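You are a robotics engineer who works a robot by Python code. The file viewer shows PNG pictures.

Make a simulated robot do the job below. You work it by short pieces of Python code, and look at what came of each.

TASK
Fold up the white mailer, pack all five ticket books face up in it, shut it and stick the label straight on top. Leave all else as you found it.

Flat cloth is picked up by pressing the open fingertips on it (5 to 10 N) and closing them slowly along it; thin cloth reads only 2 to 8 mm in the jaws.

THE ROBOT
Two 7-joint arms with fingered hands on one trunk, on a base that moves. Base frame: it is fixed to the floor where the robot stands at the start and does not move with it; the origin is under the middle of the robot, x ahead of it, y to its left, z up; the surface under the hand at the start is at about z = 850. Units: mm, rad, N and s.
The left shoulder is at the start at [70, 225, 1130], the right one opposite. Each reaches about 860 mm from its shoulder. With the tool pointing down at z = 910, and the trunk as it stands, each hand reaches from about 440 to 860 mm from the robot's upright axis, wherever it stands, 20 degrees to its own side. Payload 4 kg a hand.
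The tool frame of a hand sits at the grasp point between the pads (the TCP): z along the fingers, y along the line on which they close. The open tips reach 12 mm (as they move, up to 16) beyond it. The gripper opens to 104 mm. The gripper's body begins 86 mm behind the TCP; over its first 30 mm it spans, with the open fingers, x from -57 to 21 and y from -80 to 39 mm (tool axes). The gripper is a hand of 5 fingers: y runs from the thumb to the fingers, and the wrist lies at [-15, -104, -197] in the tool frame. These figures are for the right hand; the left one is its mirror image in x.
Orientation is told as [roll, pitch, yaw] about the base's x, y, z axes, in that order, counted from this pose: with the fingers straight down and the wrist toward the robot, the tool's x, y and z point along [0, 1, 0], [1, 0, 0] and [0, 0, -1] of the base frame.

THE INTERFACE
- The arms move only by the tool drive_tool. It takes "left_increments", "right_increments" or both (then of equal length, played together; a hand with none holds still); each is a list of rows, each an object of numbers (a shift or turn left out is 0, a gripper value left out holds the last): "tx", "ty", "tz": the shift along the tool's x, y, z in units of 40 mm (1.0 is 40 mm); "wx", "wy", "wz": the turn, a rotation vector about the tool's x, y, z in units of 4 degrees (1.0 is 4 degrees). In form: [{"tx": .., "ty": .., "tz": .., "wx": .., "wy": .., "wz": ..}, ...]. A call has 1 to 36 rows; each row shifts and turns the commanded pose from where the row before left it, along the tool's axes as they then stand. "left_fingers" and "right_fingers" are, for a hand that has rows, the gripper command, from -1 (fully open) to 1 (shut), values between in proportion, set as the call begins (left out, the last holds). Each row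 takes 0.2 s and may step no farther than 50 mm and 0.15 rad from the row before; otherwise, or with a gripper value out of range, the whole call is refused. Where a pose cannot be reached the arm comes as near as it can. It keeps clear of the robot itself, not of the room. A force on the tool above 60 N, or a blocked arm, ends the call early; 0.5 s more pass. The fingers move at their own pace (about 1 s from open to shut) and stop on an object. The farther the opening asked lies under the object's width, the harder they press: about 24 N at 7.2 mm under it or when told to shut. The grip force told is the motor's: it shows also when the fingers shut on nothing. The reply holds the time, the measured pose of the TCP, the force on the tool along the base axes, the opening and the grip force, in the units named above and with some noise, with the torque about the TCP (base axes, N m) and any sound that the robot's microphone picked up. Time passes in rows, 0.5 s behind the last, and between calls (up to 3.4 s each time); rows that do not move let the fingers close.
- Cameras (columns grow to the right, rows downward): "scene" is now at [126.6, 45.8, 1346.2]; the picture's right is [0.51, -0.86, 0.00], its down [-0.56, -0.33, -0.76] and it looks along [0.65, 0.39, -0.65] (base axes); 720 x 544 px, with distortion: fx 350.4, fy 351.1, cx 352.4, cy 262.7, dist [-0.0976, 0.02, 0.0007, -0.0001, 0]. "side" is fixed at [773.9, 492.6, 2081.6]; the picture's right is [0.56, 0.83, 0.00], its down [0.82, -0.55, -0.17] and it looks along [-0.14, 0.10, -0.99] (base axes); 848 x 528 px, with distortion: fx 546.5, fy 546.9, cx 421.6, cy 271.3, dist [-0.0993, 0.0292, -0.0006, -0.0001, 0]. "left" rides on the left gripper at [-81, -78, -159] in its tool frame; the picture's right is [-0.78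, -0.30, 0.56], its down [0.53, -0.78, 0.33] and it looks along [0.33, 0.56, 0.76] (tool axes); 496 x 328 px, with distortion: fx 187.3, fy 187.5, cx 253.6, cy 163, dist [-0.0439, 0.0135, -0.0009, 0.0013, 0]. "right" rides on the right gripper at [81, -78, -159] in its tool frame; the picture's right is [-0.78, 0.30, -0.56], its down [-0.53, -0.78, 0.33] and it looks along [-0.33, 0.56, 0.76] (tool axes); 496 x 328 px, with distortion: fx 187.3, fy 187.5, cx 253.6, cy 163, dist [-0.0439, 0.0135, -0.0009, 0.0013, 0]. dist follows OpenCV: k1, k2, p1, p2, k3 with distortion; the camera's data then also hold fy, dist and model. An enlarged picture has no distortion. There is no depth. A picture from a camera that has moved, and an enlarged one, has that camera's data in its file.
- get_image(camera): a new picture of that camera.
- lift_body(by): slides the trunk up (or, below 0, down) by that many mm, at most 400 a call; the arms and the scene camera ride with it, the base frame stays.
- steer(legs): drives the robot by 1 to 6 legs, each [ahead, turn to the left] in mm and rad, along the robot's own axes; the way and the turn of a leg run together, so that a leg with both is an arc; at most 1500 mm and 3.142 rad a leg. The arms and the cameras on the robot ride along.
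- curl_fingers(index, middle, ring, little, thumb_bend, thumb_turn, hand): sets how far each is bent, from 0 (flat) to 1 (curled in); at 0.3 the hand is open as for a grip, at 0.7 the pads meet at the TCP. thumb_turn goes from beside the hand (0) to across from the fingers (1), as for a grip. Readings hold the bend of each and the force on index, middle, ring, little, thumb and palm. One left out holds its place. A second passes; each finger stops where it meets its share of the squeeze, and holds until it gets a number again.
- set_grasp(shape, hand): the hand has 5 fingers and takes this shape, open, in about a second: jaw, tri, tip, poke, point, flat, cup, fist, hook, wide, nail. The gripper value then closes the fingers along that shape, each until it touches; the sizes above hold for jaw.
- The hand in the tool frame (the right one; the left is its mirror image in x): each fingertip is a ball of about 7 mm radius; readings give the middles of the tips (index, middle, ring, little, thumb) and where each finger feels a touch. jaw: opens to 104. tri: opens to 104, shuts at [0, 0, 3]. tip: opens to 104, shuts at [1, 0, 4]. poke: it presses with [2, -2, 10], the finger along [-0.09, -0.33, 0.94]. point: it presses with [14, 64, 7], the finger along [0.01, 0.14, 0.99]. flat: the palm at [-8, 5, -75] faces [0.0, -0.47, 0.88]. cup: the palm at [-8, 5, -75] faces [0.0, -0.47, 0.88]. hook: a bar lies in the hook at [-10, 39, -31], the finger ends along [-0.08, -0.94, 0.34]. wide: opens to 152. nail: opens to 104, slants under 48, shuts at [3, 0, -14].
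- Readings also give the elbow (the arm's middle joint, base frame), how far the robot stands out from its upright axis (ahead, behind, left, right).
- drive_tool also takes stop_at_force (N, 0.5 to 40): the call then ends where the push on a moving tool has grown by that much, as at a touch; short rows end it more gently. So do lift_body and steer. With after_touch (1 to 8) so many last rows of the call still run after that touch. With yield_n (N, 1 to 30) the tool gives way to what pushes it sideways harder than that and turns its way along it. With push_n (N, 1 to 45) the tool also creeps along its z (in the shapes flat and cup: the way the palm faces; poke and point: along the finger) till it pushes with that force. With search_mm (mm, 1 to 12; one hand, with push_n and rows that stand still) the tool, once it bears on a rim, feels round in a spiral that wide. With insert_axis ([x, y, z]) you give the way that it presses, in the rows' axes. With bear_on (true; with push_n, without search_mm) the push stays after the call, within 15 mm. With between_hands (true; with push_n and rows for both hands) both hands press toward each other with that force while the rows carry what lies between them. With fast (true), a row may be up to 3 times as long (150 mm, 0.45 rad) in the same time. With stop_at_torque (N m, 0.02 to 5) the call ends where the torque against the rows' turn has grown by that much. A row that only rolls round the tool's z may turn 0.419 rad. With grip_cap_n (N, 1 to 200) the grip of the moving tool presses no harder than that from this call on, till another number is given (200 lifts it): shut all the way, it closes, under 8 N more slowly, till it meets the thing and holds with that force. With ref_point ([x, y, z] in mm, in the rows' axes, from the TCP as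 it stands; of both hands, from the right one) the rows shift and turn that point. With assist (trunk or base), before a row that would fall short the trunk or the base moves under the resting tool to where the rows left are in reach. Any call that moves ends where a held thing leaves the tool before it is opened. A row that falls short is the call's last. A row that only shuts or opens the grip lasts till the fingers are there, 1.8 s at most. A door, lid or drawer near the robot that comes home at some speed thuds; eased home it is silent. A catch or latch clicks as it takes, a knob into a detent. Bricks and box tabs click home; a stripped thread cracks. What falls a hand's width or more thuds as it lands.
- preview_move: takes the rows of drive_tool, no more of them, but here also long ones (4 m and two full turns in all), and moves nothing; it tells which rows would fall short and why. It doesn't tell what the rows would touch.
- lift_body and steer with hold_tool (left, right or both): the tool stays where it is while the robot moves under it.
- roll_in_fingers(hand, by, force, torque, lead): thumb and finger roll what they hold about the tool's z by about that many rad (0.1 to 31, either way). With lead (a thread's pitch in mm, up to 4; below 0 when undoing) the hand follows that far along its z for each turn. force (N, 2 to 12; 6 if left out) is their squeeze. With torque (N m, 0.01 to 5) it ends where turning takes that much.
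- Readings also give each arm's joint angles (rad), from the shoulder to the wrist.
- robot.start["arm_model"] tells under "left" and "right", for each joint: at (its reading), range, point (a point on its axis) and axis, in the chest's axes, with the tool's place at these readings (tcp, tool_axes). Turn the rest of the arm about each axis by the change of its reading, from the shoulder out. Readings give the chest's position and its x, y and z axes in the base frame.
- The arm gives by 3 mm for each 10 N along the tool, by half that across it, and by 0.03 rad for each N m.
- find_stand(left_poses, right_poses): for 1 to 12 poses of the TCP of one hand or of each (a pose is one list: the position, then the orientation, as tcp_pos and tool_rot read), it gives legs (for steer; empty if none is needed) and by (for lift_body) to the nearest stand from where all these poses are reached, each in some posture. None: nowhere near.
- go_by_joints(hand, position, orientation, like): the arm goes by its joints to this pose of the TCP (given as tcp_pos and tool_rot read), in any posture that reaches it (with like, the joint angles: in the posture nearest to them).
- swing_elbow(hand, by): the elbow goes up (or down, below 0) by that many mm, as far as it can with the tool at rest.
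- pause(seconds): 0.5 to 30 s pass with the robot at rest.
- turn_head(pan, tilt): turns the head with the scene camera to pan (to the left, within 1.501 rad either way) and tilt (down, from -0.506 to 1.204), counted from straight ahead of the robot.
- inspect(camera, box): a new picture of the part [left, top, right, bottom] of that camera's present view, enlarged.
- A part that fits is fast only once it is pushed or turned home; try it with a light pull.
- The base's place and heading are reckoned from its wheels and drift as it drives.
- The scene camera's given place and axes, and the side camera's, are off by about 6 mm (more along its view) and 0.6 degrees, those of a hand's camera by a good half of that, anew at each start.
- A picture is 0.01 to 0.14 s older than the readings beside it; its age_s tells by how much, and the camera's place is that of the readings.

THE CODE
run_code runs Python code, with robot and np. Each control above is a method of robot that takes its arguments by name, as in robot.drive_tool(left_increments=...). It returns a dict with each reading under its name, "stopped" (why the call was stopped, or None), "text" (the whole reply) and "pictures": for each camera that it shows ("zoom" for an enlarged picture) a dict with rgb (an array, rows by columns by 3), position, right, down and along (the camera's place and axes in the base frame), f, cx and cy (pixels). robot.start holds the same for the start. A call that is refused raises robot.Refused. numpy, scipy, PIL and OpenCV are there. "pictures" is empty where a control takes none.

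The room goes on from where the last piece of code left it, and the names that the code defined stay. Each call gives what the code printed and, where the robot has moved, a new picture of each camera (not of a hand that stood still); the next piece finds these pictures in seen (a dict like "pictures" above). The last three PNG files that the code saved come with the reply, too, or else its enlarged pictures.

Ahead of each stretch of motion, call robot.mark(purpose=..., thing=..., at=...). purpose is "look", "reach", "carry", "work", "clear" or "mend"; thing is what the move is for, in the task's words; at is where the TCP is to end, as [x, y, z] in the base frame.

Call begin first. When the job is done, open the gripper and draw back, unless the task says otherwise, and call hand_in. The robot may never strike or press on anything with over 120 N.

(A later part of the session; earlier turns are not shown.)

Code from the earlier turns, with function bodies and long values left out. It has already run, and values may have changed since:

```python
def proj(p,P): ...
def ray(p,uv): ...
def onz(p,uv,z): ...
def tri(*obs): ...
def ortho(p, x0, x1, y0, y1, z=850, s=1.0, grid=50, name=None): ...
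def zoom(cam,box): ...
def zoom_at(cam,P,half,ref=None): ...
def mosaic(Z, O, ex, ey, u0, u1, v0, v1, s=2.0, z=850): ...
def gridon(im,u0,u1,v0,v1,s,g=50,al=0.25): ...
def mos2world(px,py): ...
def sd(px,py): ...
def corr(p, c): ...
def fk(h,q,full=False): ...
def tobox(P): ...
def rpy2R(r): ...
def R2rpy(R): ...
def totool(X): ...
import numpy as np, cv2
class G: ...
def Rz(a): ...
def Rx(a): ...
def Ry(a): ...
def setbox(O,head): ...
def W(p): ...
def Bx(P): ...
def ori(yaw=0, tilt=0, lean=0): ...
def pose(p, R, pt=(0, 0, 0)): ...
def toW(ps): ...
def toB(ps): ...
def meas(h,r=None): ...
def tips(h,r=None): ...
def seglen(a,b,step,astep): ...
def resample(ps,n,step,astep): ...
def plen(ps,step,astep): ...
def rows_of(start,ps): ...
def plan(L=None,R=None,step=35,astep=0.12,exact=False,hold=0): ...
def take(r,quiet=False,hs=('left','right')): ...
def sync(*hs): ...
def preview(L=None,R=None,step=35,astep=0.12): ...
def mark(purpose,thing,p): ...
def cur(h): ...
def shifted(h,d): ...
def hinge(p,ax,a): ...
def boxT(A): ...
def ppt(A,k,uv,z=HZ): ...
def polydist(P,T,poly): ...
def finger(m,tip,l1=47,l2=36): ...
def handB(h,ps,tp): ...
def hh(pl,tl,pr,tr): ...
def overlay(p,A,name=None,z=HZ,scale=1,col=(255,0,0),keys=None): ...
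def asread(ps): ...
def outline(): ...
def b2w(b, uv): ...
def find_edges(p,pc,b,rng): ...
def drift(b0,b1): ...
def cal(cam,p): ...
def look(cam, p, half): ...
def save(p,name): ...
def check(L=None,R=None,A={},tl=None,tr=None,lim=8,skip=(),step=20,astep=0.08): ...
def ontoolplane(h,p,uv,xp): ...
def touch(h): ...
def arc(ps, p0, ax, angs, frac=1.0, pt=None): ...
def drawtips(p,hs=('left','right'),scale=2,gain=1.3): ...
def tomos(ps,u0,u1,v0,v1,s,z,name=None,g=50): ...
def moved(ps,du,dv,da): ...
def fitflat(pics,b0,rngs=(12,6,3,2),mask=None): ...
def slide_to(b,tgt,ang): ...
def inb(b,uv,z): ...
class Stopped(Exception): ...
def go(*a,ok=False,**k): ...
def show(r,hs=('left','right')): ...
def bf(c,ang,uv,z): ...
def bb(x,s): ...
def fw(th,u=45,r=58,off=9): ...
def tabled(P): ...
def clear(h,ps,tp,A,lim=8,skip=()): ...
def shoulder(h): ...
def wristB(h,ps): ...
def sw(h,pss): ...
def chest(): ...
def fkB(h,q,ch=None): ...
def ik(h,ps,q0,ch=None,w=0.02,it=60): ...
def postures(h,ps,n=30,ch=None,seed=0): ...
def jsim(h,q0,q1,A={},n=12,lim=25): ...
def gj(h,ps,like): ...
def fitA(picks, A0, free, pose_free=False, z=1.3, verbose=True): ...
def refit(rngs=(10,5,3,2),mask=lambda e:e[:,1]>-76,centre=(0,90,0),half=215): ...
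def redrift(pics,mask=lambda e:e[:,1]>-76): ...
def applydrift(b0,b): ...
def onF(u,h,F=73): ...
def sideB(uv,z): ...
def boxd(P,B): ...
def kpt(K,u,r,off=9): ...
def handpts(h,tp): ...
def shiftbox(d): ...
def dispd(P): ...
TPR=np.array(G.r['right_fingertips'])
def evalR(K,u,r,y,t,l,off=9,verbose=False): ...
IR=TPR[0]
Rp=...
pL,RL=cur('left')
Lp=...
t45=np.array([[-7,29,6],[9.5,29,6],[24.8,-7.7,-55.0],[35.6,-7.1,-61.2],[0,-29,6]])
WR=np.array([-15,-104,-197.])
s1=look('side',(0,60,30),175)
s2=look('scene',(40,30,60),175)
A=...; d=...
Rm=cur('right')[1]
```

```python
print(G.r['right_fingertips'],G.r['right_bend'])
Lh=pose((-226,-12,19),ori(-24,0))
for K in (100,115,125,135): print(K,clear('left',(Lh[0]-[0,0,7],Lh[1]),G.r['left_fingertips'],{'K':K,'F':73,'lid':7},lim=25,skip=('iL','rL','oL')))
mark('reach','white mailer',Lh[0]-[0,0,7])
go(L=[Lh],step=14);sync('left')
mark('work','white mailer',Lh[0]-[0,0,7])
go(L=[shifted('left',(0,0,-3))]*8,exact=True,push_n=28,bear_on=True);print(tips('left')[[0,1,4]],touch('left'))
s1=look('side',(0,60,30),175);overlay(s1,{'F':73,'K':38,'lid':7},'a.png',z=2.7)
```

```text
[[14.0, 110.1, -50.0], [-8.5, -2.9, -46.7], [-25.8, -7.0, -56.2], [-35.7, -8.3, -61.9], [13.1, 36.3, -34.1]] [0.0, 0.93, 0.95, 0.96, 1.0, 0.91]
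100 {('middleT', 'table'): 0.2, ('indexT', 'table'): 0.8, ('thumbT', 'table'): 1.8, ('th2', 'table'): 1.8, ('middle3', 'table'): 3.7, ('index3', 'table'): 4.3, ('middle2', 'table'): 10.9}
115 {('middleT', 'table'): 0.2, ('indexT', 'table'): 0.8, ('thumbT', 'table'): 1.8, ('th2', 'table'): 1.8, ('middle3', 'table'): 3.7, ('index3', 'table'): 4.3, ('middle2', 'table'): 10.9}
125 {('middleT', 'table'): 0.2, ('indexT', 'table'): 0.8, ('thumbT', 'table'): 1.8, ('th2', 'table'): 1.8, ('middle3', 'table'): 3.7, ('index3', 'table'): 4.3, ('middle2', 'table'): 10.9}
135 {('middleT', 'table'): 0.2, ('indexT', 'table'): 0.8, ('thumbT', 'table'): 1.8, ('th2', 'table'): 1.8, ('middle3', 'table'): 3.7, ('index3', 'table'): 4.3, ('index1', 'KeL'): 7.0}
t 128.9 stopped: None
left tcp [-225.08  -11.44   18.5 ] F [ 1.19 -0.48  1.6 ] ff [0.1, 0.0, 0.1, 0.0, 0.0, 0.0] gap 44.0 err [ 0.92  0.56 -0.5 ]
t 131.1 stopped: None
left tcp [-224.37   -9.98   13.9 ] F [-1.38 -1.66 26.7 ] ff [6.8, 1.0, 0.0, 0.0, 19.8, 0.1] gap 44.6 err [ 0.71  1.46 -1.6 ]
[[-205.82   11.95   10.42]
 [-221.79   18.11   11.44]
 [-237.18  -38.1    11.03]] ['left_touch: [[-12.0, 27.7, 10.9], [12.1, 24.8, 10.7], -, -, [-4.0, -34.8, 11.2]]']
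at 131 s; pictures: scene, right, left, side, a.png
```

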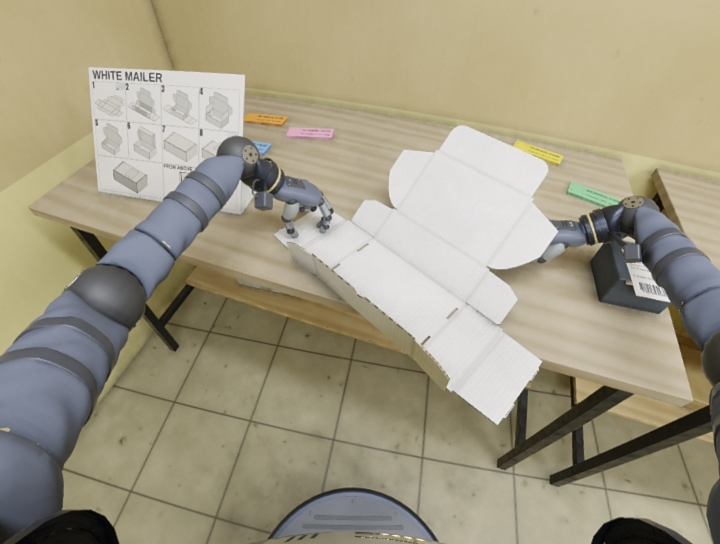

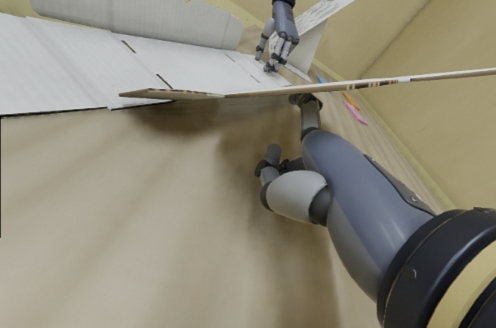

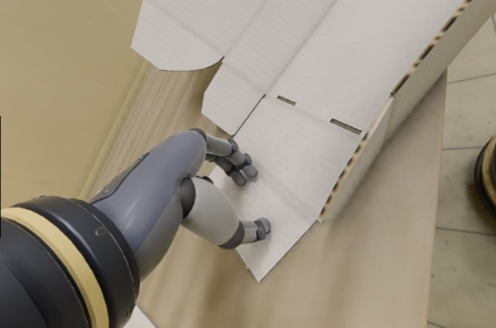

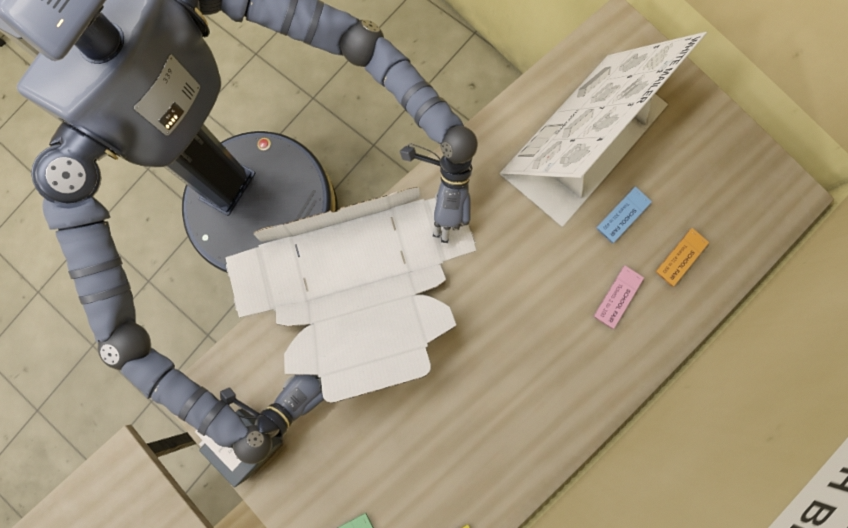

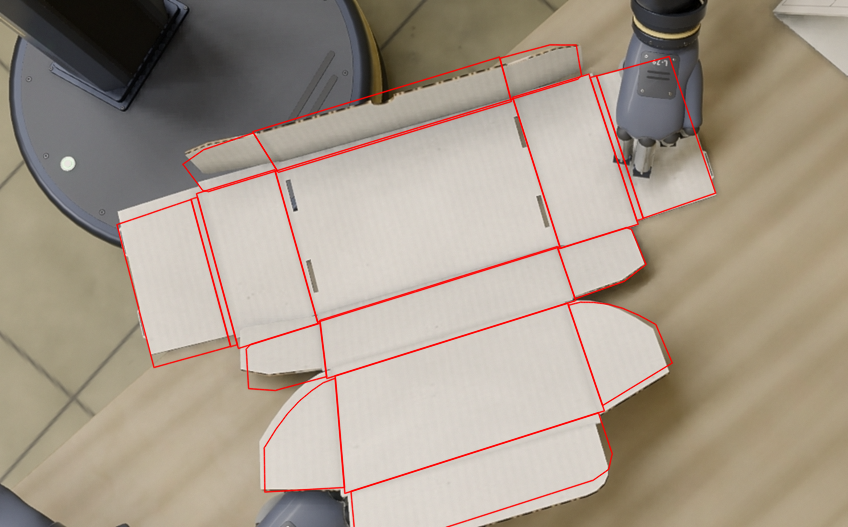

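```python
shR=shoulder('right');TPR=np.array(G.r['right_fingertips']);HP=handpts('right',TPR);IR=TPR[0];sync('right')
print(tips('right')[0])
st2=[(48,71,133,113,17,11),(60,69,131,112,17,10),(75,67,129,110,16,8),(90,65,127,108,14,5),(105,65,124,106,12,0),(120,65,121,105,8,0),(134,65,118,104,4,0)]
for a in st2: print(a[0],evalR(*a,verbose=True))
Rp=[pose(kpt(K,u,r),ori(y,t,l),IR) for K,u,r,y,t,l in st2]
preview(R=Rp)
```

```text
[ 79.31 182.4   79.17]
48 {'lid': (6.8, 'indexT')}
60 {'lid': (6.8, 'indexT')}
75 {'lid': (6.9, 'indexT')}
90 {'lid': (7.0, 'indexT')}
105 {'lid': (7.1, 'indexT')}
120 {'flR': (7.1, 'th2'), 'lid': (7.1, 'indexT')}
134 {'flR': (2.4, 'th2'), 'lid': (7.2, 'indexT')}
6 rows: every row is in reach
right fingertips at the last pose, as now bent (base frame): [[466.0, 427.0, 940.0], [487.0, 318.0, 933.0], [502.0, 312.0, 942.0], [513.0, 310.0, 948.0], [466.0, 358.0, 922.0]]
at 131 s; pictures: scene, side
```

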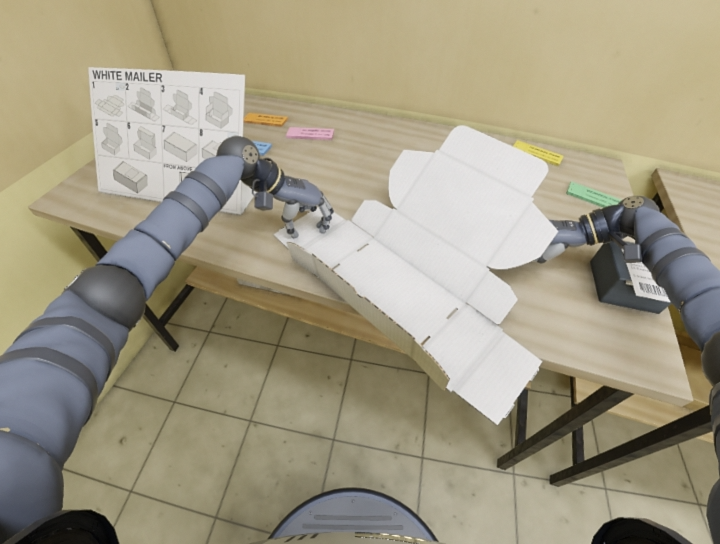

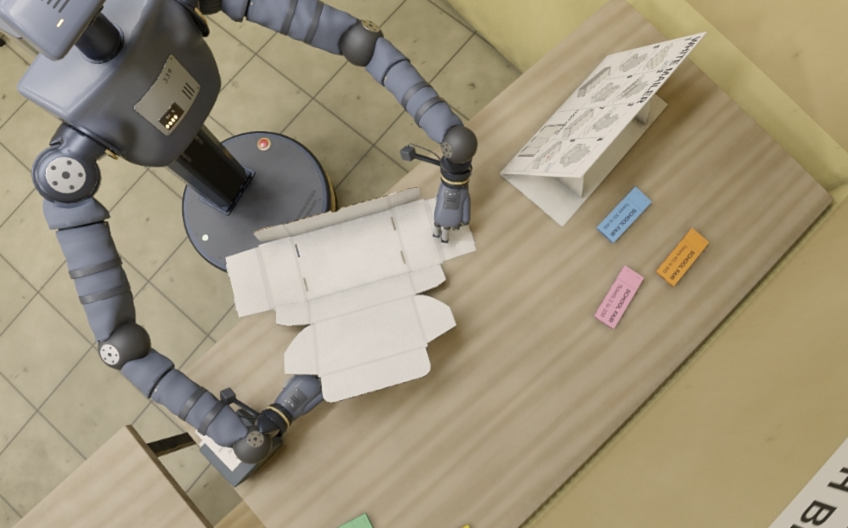

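```python
st2[-2]=(120,65,121,107,2,0);st2[-1]=(135,65,118,108,-6,0);print(evalR(*st2[-1],verbose=True))
Rp=[pose(kpt(K,u,r),ori(y,t,l),IR) for K,u,r,y,t,l in st2]
mark('work','white mailer',Rp[-1][0])
go(R=Rp[:4],step=14,astep=0.07,hold=1);print(tips('right')[0],touch('right'),G.r['left_finger forces'])
s1=look('side',(0,30,30),175);overlay(s1,{'F':73,'K':87,'lid':7},'a.png',z=2.7)
```

```text
{'lid': (7.2, 'indexT')}
t 133.6 stopped: None
right tcp [148.29 124.36  56.2 ] F [0.16 0.88 0.4 ] ff [1.5, 0.1, 0.1, 0.0, 0.0, 0.1] gap 43.9 err [ 0.77 -1.3   0.46]
[ 71.99  90.52 116.83] ['right_touch: [[17.7, 99.7, -35.2], -, -, -, -]'] [9.2, 0.0, 0.1, 0.0, 18.4, 0.0]
at 134 s; pictures: scene, right, side, a.png
```

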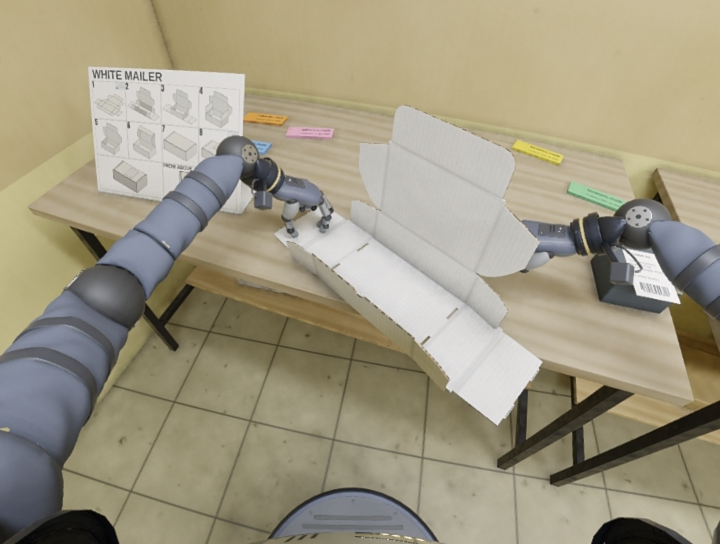

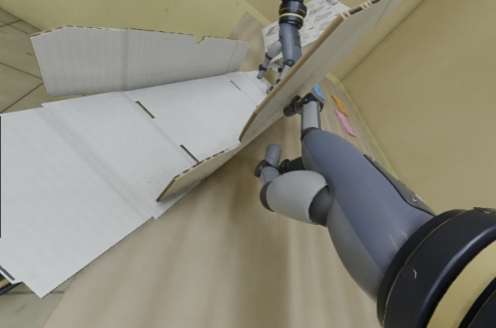

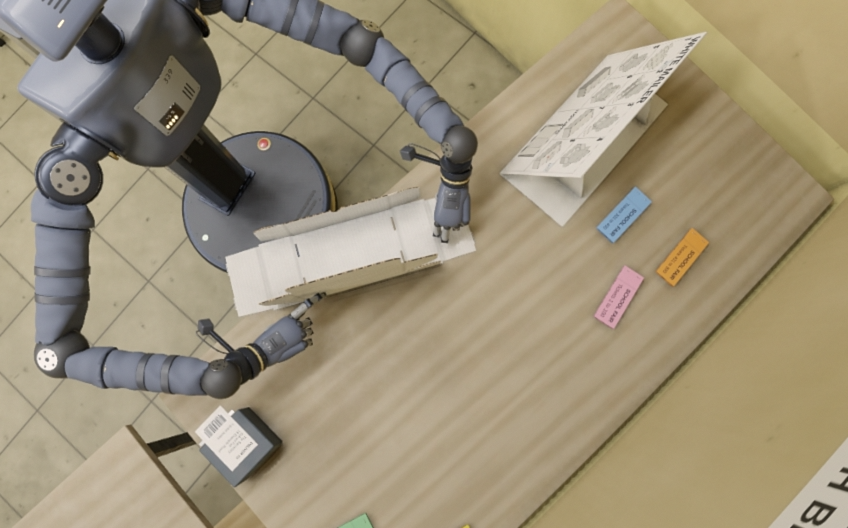

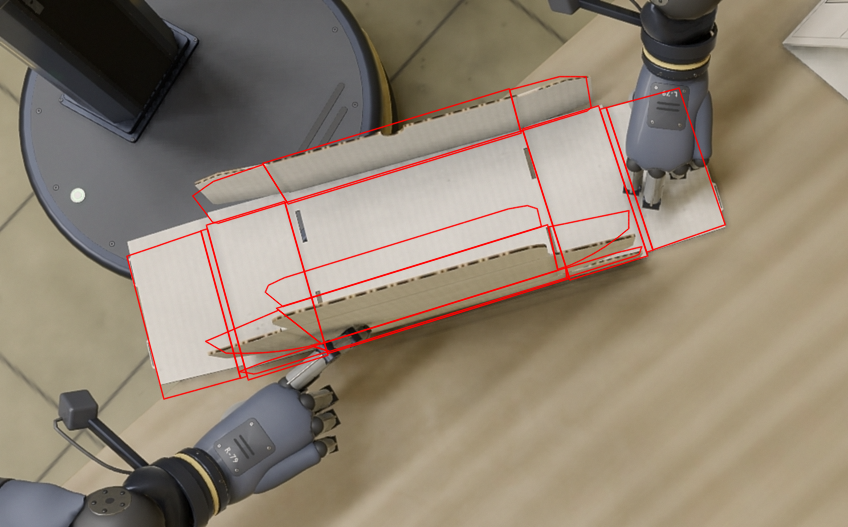

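```python
A,d=fitA([(s1,'iR',(279.8,-72),(128,241)),(s1,'iR',(279.8,72),(161,384)),(s1,'iL',(-279.8,72),(725,227)),(s1,'base',(114.6,-41),(301,226)),(s1,'base',(-114.6,-41),(530,163)),
 (s1,'flR',(177.7,275.5),(210,354)),(s1,'flL',(-177.7,275.5),(634,236)),(s1,'FeR',(191,-136.7),(196,184)),(s1,'F',(0,-143),(390,132))],{'F':73,'K':85},['K','F','FeR'],True,z=2.7)
shiftbox(d);IR=np.array(G.r['right_fingertips'][0]);print(IR,tips('right')[0])
Rp=[pose(kpt(K,u+3,r),ori(y,t,l),IR) for K,u,r,y,t,l in st2[4:]]
mark('work','white mailer',Rp[-1][0])
go(R=Rp,step=14,astep=0.07,hold=2);print(tips('right')[0],touch('right'),G.r['left_finger forces'])
s1=look('side',(0,0,30),175);overlay(s1,{'F':73,'K':132},'a.png',z=2.7)
```

```text
{'K': 84.9, 'F': 79.0, 'FeR': -3.7} pose [-2.1 -5.5 -1.7] res mm [0.8 1.4 0.5 0.3 0.4 1.7 1.4 1.4 3.6]
[ 12.1  95.1 -38.1] [ 71.24  98.17 116.83]
t 136.9 stopped: None
right tcp [156.18  42.3   61.4 ] F [-0.6   0.86  1.8 ] ff [1.5, 0.1, 0.0, 0.1, 0.0, 0.0] gap 28.8 err [-1.82  0.41 -1.75]
[80.38  6.72 86.51] ['right_touch: [[12.8, 82.8, -26.0], -, -, -, -]'] [5.4, 0.0, 0.0, 0.0, 20.7, 0.0]
at 137 s; pictures: scene, right, side, a.png
```

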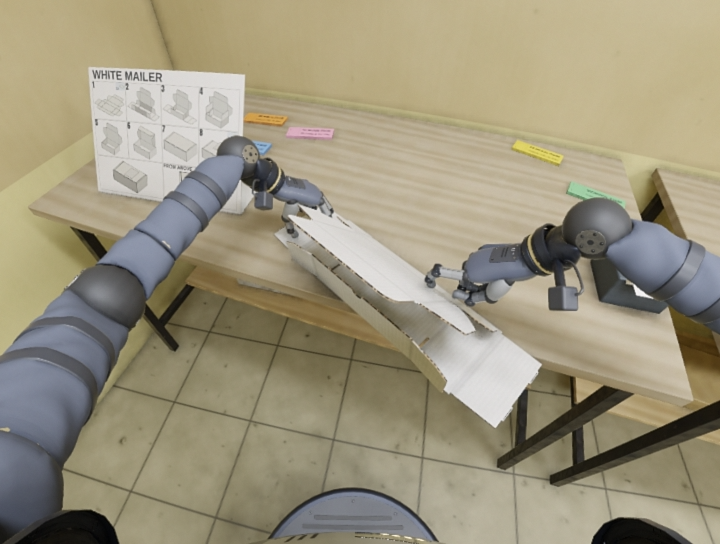

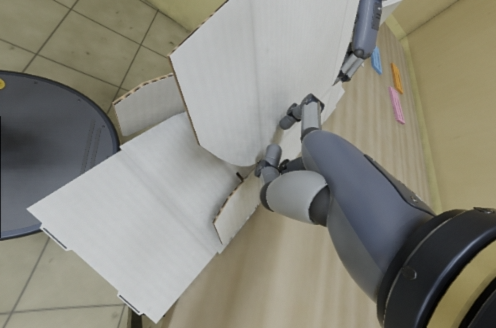

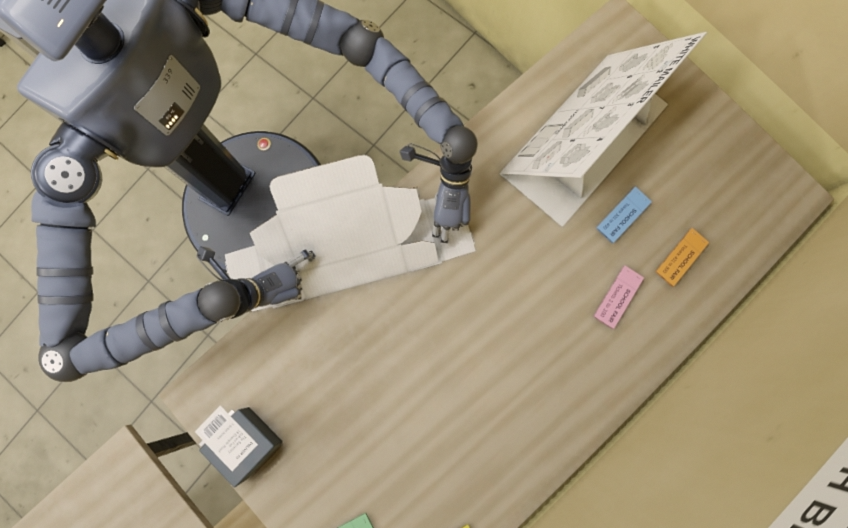

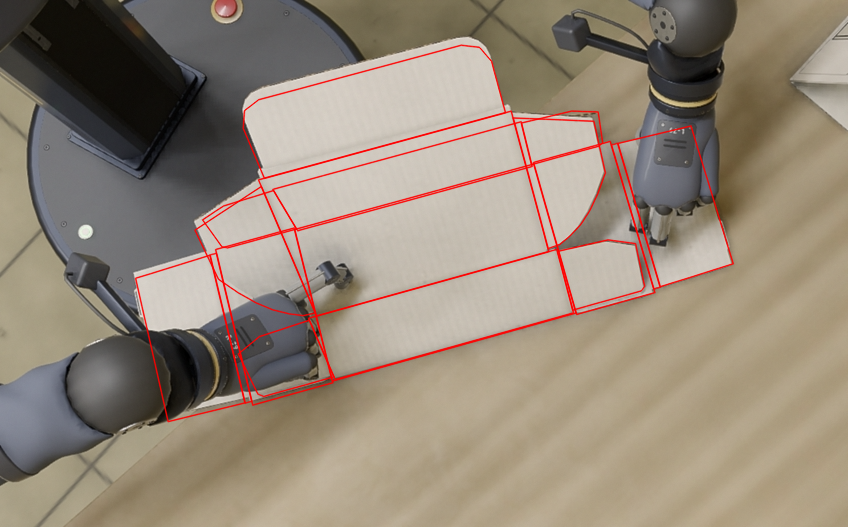

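```python
sync('right');TPR=np.array(G.r['right_fingertips']);print(TPR[0]);IR=np.array([12,92,-30.])
back=[(120,72,120,108,0,0),(105,74,118,108,8,0),(90,78,115,109,13,4),(75,86,108,110,16,8),(60,100,98,110,16,8)]
Rp=[pose(kpt(K,u,r),ori(y,t,l),IR) for K,u,r,y,t,l in back]+[pose((160,145,78),ori(106,12,4),IR),pose((208,130,82),ori(102,10,0),IR)]
check(None,Rp[4:],{'K':66,'F':77},lim=8) if 0 else None
for p in Rp[4:]: print(clear('right',p,TPR,{'K':66,'F':77},lim=10),np.round(dispd(handB('right',p,TPR)[0]).min()-50))
mark('clear','white mailer',Rp[-1][0])
go(R=Rp,step=18,astep=0.08)
take(robot.set_grasp(shape='point',hand='right'),hs=('right',));sync('right');print(G.r['right_fingertips'],tips('right')[0])
s1=look('side',(0,40,30),175);overlay(s1,{'F':77,'K':66},'a.png',z=2.7);s2=look('scene',(90,20,40),110);overlay(s2,{'F':77,'K':66},'b.png',z=2.7)
```

```text
[ 10.5  80.1 -33.4]
{('index1', 'flR'): 9.7} 36.0
{} 3.0
{} 1.0
t 140.5 stopped: None
right tcp [288.16 159.71  37.5 ] F [ 0.76 -0.38 -0.1 ] ff [0.1, 0.0, 0.0, 0.0, 0.0, 0.1] gap 28.8 err [-0.87  0.22  1.02]
t 142.1 stopped: None
right tcp [287.69 159.87  37.  ] F [-0.28  0.22 -0.5 ] ff [0.1, 0.0, 0.1, 0.0, 0.1, 0.0] gap 0.0 err [-1.34  0.38  0.52]
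[[14.6, 65.9, -1.7], [-9.5, -8.1, -53.1], [-25.5, -9.9, -57.2], [-37.5, -9.6, -60.0], [19.4, 33.1, -28.1]] [227.64 131.78  49.82]
at 142 s; pictures: scene, right, side, a.png, b.png
```

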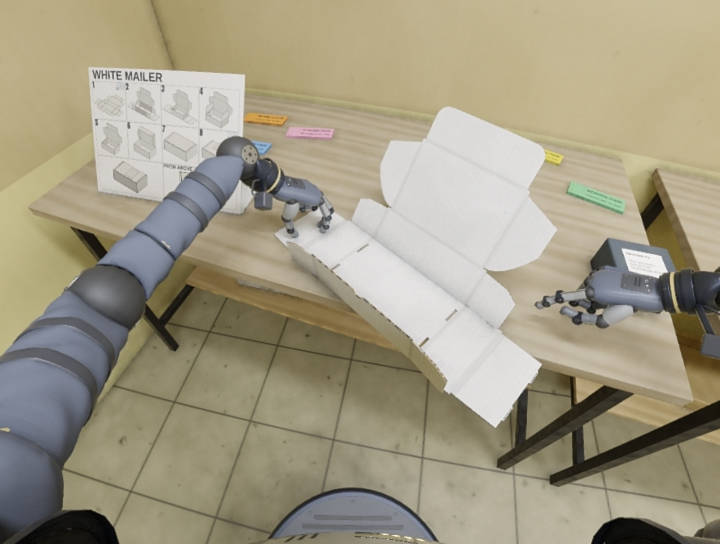

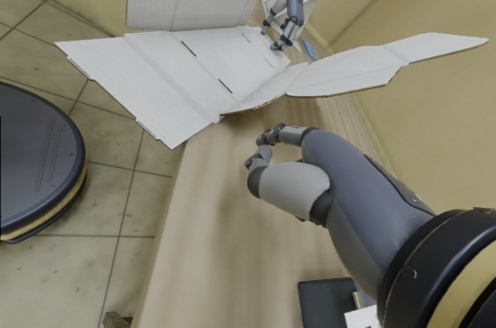

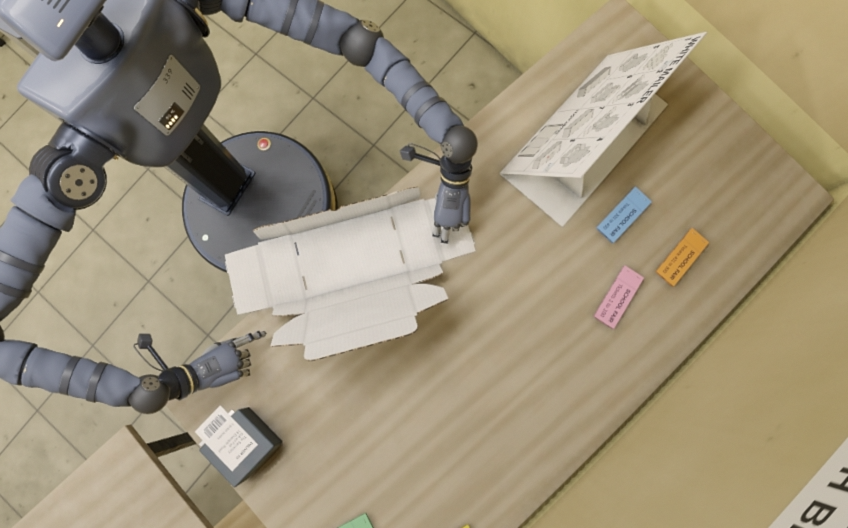

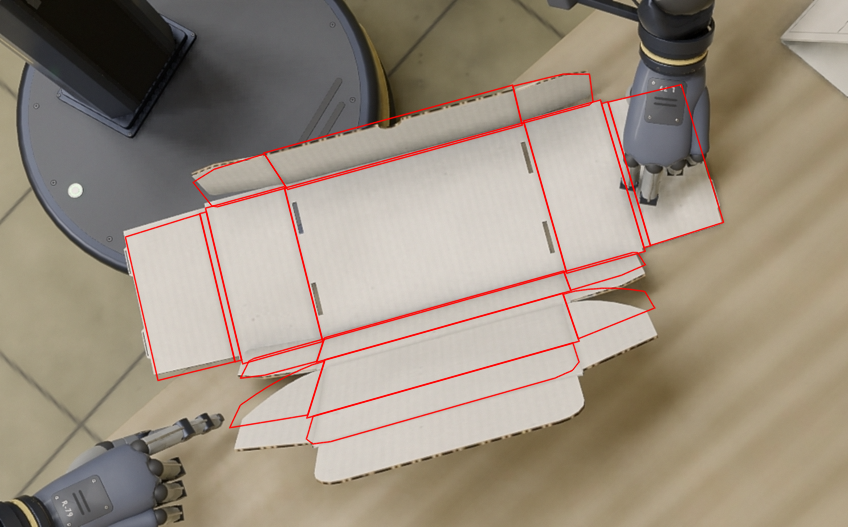

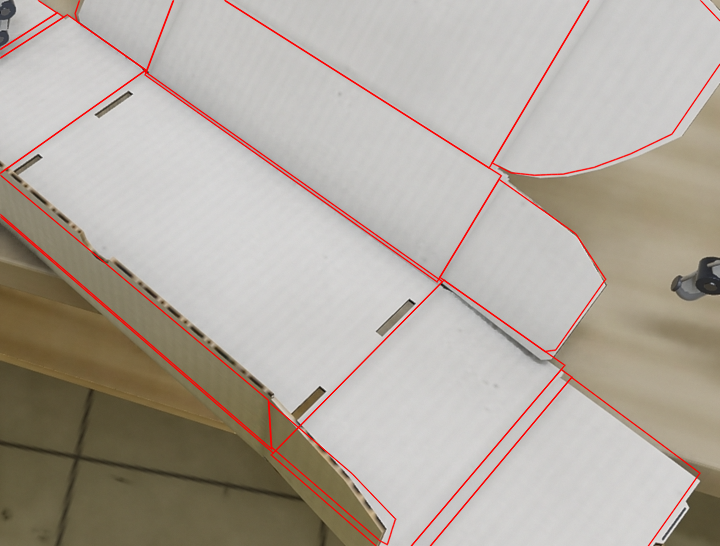

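```python
A,d=fitA([(s1,'iR',(279.8,-72),(123,231)),(s1,'iR',(279.8,72),(155,374)),(s1,'iL',(-279.8,72),(723,222)),(s1,'base',(114.6,-41),(297,217)),(s1,'base',(114.6,41),(317,298)),(s1,'base',(-114.6,-41),(527,157)),(s1,'base',(-114.6,41),(548,237)),
 (s1,'flR',(177.7,275.5),(236,448)),(s1,'flL',(-177.7,275.5),(657,335)),(s1,'FeR',(191,-136.7),(193,174)),(s1,'F',(0,-143),(385,126)),(s1,'KeL',(-191,136.7),(645,273)),
 (s2,'KeR',(191,136.7),(606,285)),(s2,'KeR',(191,85),(552,357)),(s2,'base',(114.6,41),(395,318)),(s2,'iR',(279.8,72),(695,479)),(s2,'K',(118.3,154.5),(508,178)),(s2,'F',(0,-143),(92,256))],{'F':77,'K':60},['K','lid','F','FeR','KeR'],True,z=2.7)
shiftbox(d);G.A=A;shR=shoulder('right');print(Bx(G.edge))
TPR=np.array(G.r['right_fingertips']);IR=TPR[0]
def earpt(w,side,e,Wang,dd,z,off=9):
    # centre of a fingertip on the outer face of an ear (w: 'F' or 'K'), at height z
    s=1 if side=='R' else -1;sv=1 if w=='K' else -1;k=w+'e'+side;A_={w:Wang,k:e}
    p0=ppt(A_,k,(s*(118.3+dd),sv*77),1.3-off);p1=ppt(A_,k,(s*(118.3+dd),sv*78),1.3-off)
    h=(z-p0[2])/(p1[2]-p0[2]);return p0+(p1-p0)*h,h
backear=[(0,62,58,32,103),(20,76,58,34,102),(45,78,57,40,98),(70,70,56,45,92),(95,60,55,50,82),(120,55,55,52,68),(140,52,55,52,55),(152,51,55,50,46)]
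frontear=[(-4,77,58,32,25),(20,86,58,33,38),(45,86,57,36,58),(70,82,56,38,80),(95,76,55,42,96),(120,71,55,44,106),(140,68,55,44,112),(152,67,55,43,114)]
def earpath(w,side,tab,tp,Aoth,tilt=10,show=True):
    h_='right' if side=='R' else 'left';sg=1 if side=='R' else -1;out=[]
    for e,Wa,dd,z,y in tab:
        p,hh_=earpt(w,side,e,Wa,dd,z);ps=pose(p,ori(sg*y,tilt),tp[0]);out.append(ps)
        if show: print(e,p.round(),round(hh_),sw(h_,[ps]),{k:v for k,v in clear(h_,ps,tp,{**Aoth,w:Wa,w+'e'+side:e},lim=9).items() if k[0] not in('indexT','index3')})
    return out
Rb=earpath('K','R',backear,TPR,{'F':77});Rf=earpath('F','R',frontear,TPR,{'K':60,'KeR':76})
```

```text
{'K': 57.5, 'lid': 2.4, 'F': 80.0, 'FeR': -4.8, 'KeR': 3.6} pose [ 0.8 -2.8 -0.6] res mm [0.6 0.8 1.5 0.5 0.2 0.6 0.8 1.4 0.8 1.7 5.8 0.2 1.2 0.5 0.8 2.1 0.7 1.7]
[[-273.12 -197.4     0.  ]
 [ 438.55  170.55    0.  ]]
0 [176. 103.  32.] 40 [403] {('index2', 'KeR'): -6.1, ('index1', 'KeR'): -0.1}
20 [176.  73.  34.] 31 [372] {('index2', 'KeR'): 0.8, ('index1', 'KeR'): 3.1}
45 [165.  50.  40.] 33 [338] {('index2', 'KeR'): 3.3}
70 [146.  40.  45.] 29 [312] {('index2', 'KeR'): 4.4}
95 [122.  41.  50.] 25 [288] {('index2', 'KeR'): 6.3}
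120 [98. 49. 52.] 26 [268] {('index2', 'KeR'): 8.6}
140 [82. 64. 52.] 32 [267] {}
152 [74. 74. 50.] 36 [274] {}
-4 [176. -97.  32.] 35 [210] {('index2', 'FeR'): 1.8, ('index1', 'FeR'): 6.5}
20 [176. -68.  33.] 31 [173] {('index2', 'FeR'): 4.4}
45 [165. -45.  36.] 33 [168] {('index2', 'FeR'): 4.8}
70 [146. -32.  38.] 30 [221] {('index2', 'FeR'): 5.0}
95 [122. -30.  42.] 28 [276] {('index2', 'FeR'): 6.0}
120 [ 98. -37.  44.] 28 [312] {('little1', 'KeR'): 0.4, ('little2', 'KeR'): 0.6, ('ring1', 'KeR'): 3.4, ('ring2', 'KeR'): 4.4, ('index2', 'FeR'): 7.5}
140 [ 82. -49.  44.] 29 [331] {('little2', 'KeR'): -1.2, ('little3', 'KeR'): 5.3, ('littleT', 'KeR'): 5.9, ('ring2', 'KeR'): 6.9, ('index2', 'FeR'): 8.4}
152 [ 74. -58.  43.] 31 [335] {('index2', 'FeR'): 8.5}
at 142 s; pictures: none, as the robot has not moved
```

```python
def earpath(w,side,tab,tp,Aoth,show=True):
    h_='right' if side=='R' else 'left';sg=1 if side=='R' else -1;out=[]
    for e,Wa,dd,z,y,t,l in tab:
        p,hh_=earpt(w,side,e,Wa,dd,z);ps=pose(p,ori(sg*y,t,sg*l),tp[0]);out.append(ps)
        if show: print(e,p.round(),round(hh_),sw(h_,[ps]),{k:v for k,v in clear(h_,ps,tp,{**Aoth,w:Wa,w+'e'+side:e},lim=9).items() if k[0] not in('indexT','index3')},round(float((dispd(handB(h_,ps,tp)[0])-handpts(h_,tp)[1]).min())))
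    return out
backear=[(-3,57,59,30,100,14,24),(8,66,59,32,100,14,20),(25,76,58,35,100,14,14),(45,76,57,41,96,14,8),(70,67,56,47,90,12,2),(95,57,55,53,80,10,0),(120,51,55,55,68,8,0),(140,48,55,55,57,6,0),(152,47,55,53,50,4,0)]
frontear=[(-8,80,59,32,82,10,-8),(8,86,58,33,84,10,-4),(25,89,58,34,86,10,0),(45,89,57,36,88,10,0),(70,85,56,38,90,10,0),(95,79,55,42,90,10,0),(120,74,55,44,90,8,0),(140,71,55,45,90,6,0),(152,70,55,44,90,4,0)]
Rb=earpath('K','R',backear,TPR,{'F':80});Rf=earpath('F','R',frontear,TPR,{'K':58,'KeR':76})
```

```text
-3 [177. 110.  30.] 42 [487] {('index2', 'KeR'): -0.4, ('index1', 'KeR'): 6.7} 5
8 [178.  91.  32.] 34 [455] {('index2', 'KeR'): 1.7, ('index1', 'KeR'): 6.3} 30
25 [175.  68.  35.] 31 [413] {('index2', 'KeR'): 4.1} 65
45 [165.  52.  41.] 33 [363] {('index2', 'KeR'): 4.6} 106
70 [146.  43.  47.] 29 [315] {('index2', 'KeR'): 4.7} 149
95 [122.  45.  53.] 26 [283] {('index2', 'KeR'): 6.3} 183
120 [98. 54. 55.] 27 [272] {('index2', 'KeR'): 8.6} 202
140 [82. 69. 55.] 35 [277] {} 211
152 [74. 80. 53.] 40 [288] {} 215
-8 [ 176. -100.   32.] 34 [159] {('index2', 'FeR'): -3.3, ('index1', 'FeR'): -1.4} 305
8 [177. -80.  33.] 32 [180] {('index2', 'FeR'): -0.0, ('index1', 'FeR'): 1.4} 276
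25 [175. -61.  34.] 33 [208] {('index2', 'FeR'): 1.4, ('index1', 'FeR'): 5.1} 249
45 [165. -43.  36.] 34 [228] {('index2', 'FeR'): 3.2} 234
70 [146. -30.  38.] 33 [250] {('index2', 'FeR'): 4.7} 221
95 [122. -28.  42.] 31 [259] {('index2', 'FeR'): 6.0} 222
120 [ 98. -35.  44.] 30 [264] {('index2', 'FeR'): 6.5} 236
140 [ 82. -48.  45.] 32 [266] {('index2', 'FeR'): 6.4} 255
152 [ 74. -57.  44.] 34 [267] {('index2', 'FeR'): 6.0} 269
at 142 s; pictures: none, as the robot has not moved
```

```python
backear[0]=(-5,57,59,30,96,14,20);backear[1]=(8,66,59,32,97,14,18)
frontear=[(-10,80,60,36,99,24,-8),(8,86,59,36,98,22,-4),(25,89,58,36,96,19,0),(45,89,57,37,94,15,0),(70,85,56,39,92,12,0),(95,79,55,42,90,10,0),(120,74,55,44,90,8,0),(140,71,55,45,90,6,0),(152,70,55,44,90,4,0)]
Rb=earpath('K','R',backear,TPR,{'F':80},show=False);print(dispd(handB('right',Rb[0],TPR)[0]).min()-50);Rf=earpath('F','R',frontear,TPR,{'K':58,'KeR':76})
sync('right')
app=[pose((205,124,36),ori(98,12,14),IR)]
preview(R=app+Rb+Rb[::-1][:5]+[pose((205,0,45),ori(94,16,0),IR),pose((212,-95,40),ori(100,26,-5),IR)]+Rf)
```

```text
-0.7438016958158897
-10 [ 176. -102.   36.] 39 [224] {('index2', 'FeR'): -6.6, ('index1', 'FeR'): 1.4} 278
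8 [178. -80.  36.] 35 [240] {('index2', 'FeR'): -1.9, ('index1', 'FeR'): 2.3} 250
25 [175. -61.  36.] 35 [251] {('index2', 'FeR'): 0.9, ('index1', 'FeR'): 5.2} 228
45 [165. -43.  37.] 35 [252] {('index2', 'FeR'): 3.3} 219
70 [146. -30.  39.] 34 [257] {('index2', 'FeR'): 5.0} 214
95 [122. -28.  42.] 31 [259] {('index2', 'FeR'): 6.0} 222
120 [ 98. -35.  44.] 30 [264] {('index2', 'FeR'): 6.5} 236
140 [ 82. -48.  45.] 32 [266] {('index2', 'FeR'): 6.4} 255
152 [ 74. -57.  44.] 34 [267] {('index2', 'FeR'): 6.0} 269
30 rows: right hand would fall short: row 24, 25 (row 24: joint 3, 4 at its end (1 is at the shoulder); short by 11.0 mm and 0.017 rad; another posture of the arm reaches the last pose; with assist the robot looks for a place from which the rows are in reach)
right fingertips at the last pose, as now bent (base frame): [[398.0, 440.0, 894.0], [396.0, 359.0, 940.0], [409.0, 352.0, 945.0], [421.0, 346.0, 949.0], [383.0, 408.0, 917.0]]
at 142 s; pictures: scene, side
```

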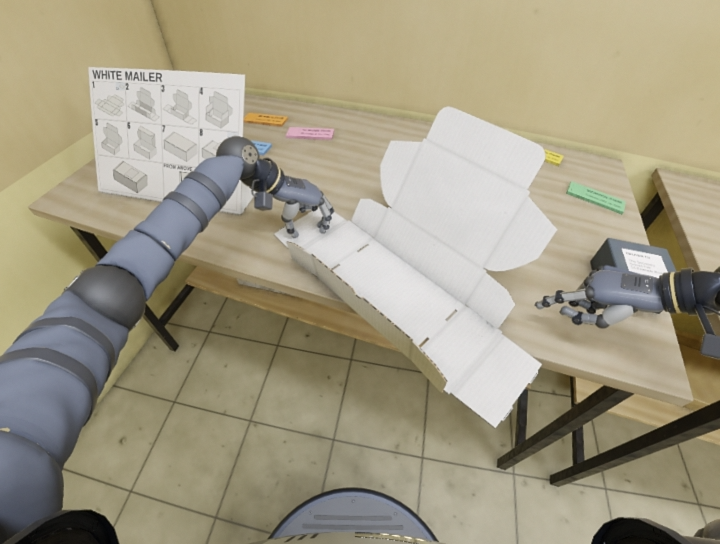

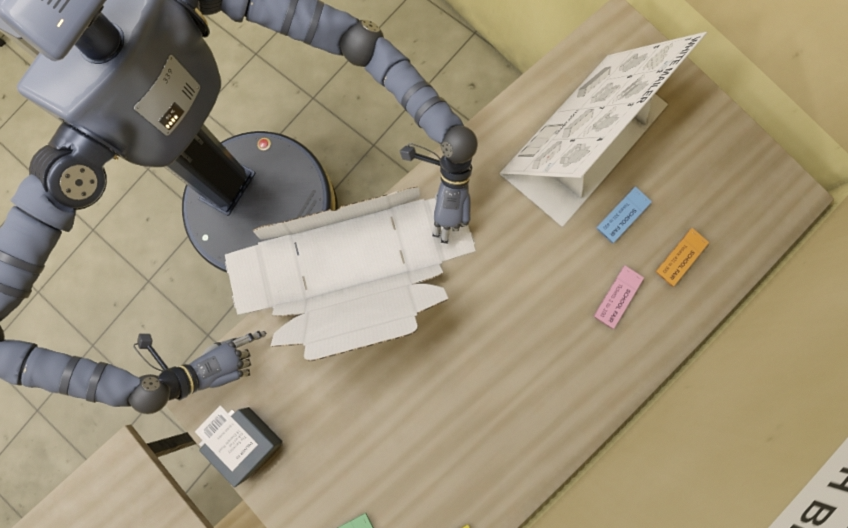

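```python
import inspect as _ins
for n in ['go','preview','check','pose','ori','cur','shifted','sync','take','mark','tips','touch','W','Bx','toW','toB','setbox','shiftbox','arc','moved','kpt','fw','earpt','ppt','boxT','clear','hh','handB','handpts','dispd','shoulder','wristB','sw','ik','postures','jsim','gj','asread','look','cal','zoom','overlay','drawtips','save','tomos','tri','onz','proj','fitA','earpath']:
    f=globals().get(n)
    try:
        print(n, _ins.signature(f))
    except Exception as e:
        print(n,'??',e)
print(backear); print(frontear)
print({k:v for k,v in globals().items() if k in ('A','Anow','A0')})
print([k for k in vars(G)] if hasattr(G,'__dict__') else G)
for c in ['scene','side']:
    r=robot.get_image(camera=c)
    save(r['pictures'][c]['rgb'],c+'.png') if False else None
    from PIL import Image
    Image.fromarray(r['pictures'][c]['rgb']).save(c+'_now.png')
```

```text
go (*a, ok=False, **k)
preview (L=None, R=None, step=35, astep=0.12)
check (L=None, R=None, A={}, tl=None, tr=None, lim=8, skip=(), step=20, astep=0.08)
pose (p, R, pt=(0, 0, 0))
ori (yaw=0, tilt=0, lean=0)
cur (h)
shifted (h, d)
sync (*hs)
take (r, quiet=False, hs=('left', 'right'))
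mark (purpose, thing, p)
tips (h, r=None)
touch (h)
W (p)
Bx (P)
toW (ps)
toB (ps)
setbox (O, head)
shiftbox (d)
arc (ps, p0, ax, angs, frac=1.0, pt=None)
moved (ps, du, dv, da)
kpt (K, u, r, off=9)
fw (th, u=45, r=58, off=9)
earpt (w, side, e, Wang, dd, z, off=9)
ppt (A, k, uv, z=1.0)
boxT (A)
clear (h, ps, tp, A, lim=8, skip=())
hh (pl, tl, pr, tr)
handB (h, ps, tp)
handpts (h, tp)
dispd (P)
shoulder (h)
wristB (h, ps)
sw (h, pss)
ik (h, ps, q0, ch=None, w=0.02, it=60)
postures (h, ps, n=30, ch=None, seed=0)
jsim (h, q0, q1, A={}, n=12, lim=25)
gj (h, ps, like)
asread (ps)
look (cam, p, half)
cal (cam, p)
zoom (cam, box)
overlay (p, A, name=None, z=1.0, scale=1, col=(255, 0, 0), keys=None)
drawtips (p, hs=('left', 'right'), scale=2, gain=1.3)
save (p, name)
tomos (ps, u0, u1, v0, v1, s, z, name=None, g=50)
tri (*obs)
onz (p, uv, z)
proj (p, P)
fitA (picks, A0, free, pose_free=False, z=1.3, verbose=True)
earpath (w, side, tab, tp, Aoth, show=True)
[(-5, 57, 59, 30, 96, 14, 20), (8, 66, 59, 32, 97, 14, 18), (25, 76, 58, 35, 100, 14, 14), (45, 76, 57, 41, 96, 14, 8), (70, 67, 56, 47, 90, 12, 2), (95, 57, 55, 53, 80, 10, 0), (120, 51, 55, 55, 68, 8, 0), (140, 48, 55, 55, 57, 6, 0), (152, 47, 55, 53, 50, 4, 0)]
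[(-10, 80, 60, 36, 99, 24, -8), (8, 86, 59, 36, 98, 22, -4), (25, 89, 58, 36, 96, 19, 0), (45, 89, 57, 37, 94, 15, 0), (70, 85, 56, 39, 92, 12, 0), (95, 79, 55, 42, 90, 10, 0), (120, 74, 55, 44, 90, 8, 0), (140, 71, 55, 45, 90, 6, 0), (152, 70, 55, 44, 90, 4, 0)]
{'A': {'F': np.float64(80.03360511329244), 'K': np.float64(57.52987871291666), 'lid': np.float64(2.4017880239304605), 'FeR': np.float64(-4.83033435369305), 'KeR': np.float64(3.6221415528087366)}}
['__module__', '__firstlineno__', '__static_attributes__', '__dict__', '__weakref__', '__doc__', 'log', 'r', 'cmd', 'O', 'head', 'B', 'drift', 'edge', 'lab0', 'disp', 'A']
at 142 s; pictures: scene_now.png, side_now.png
```

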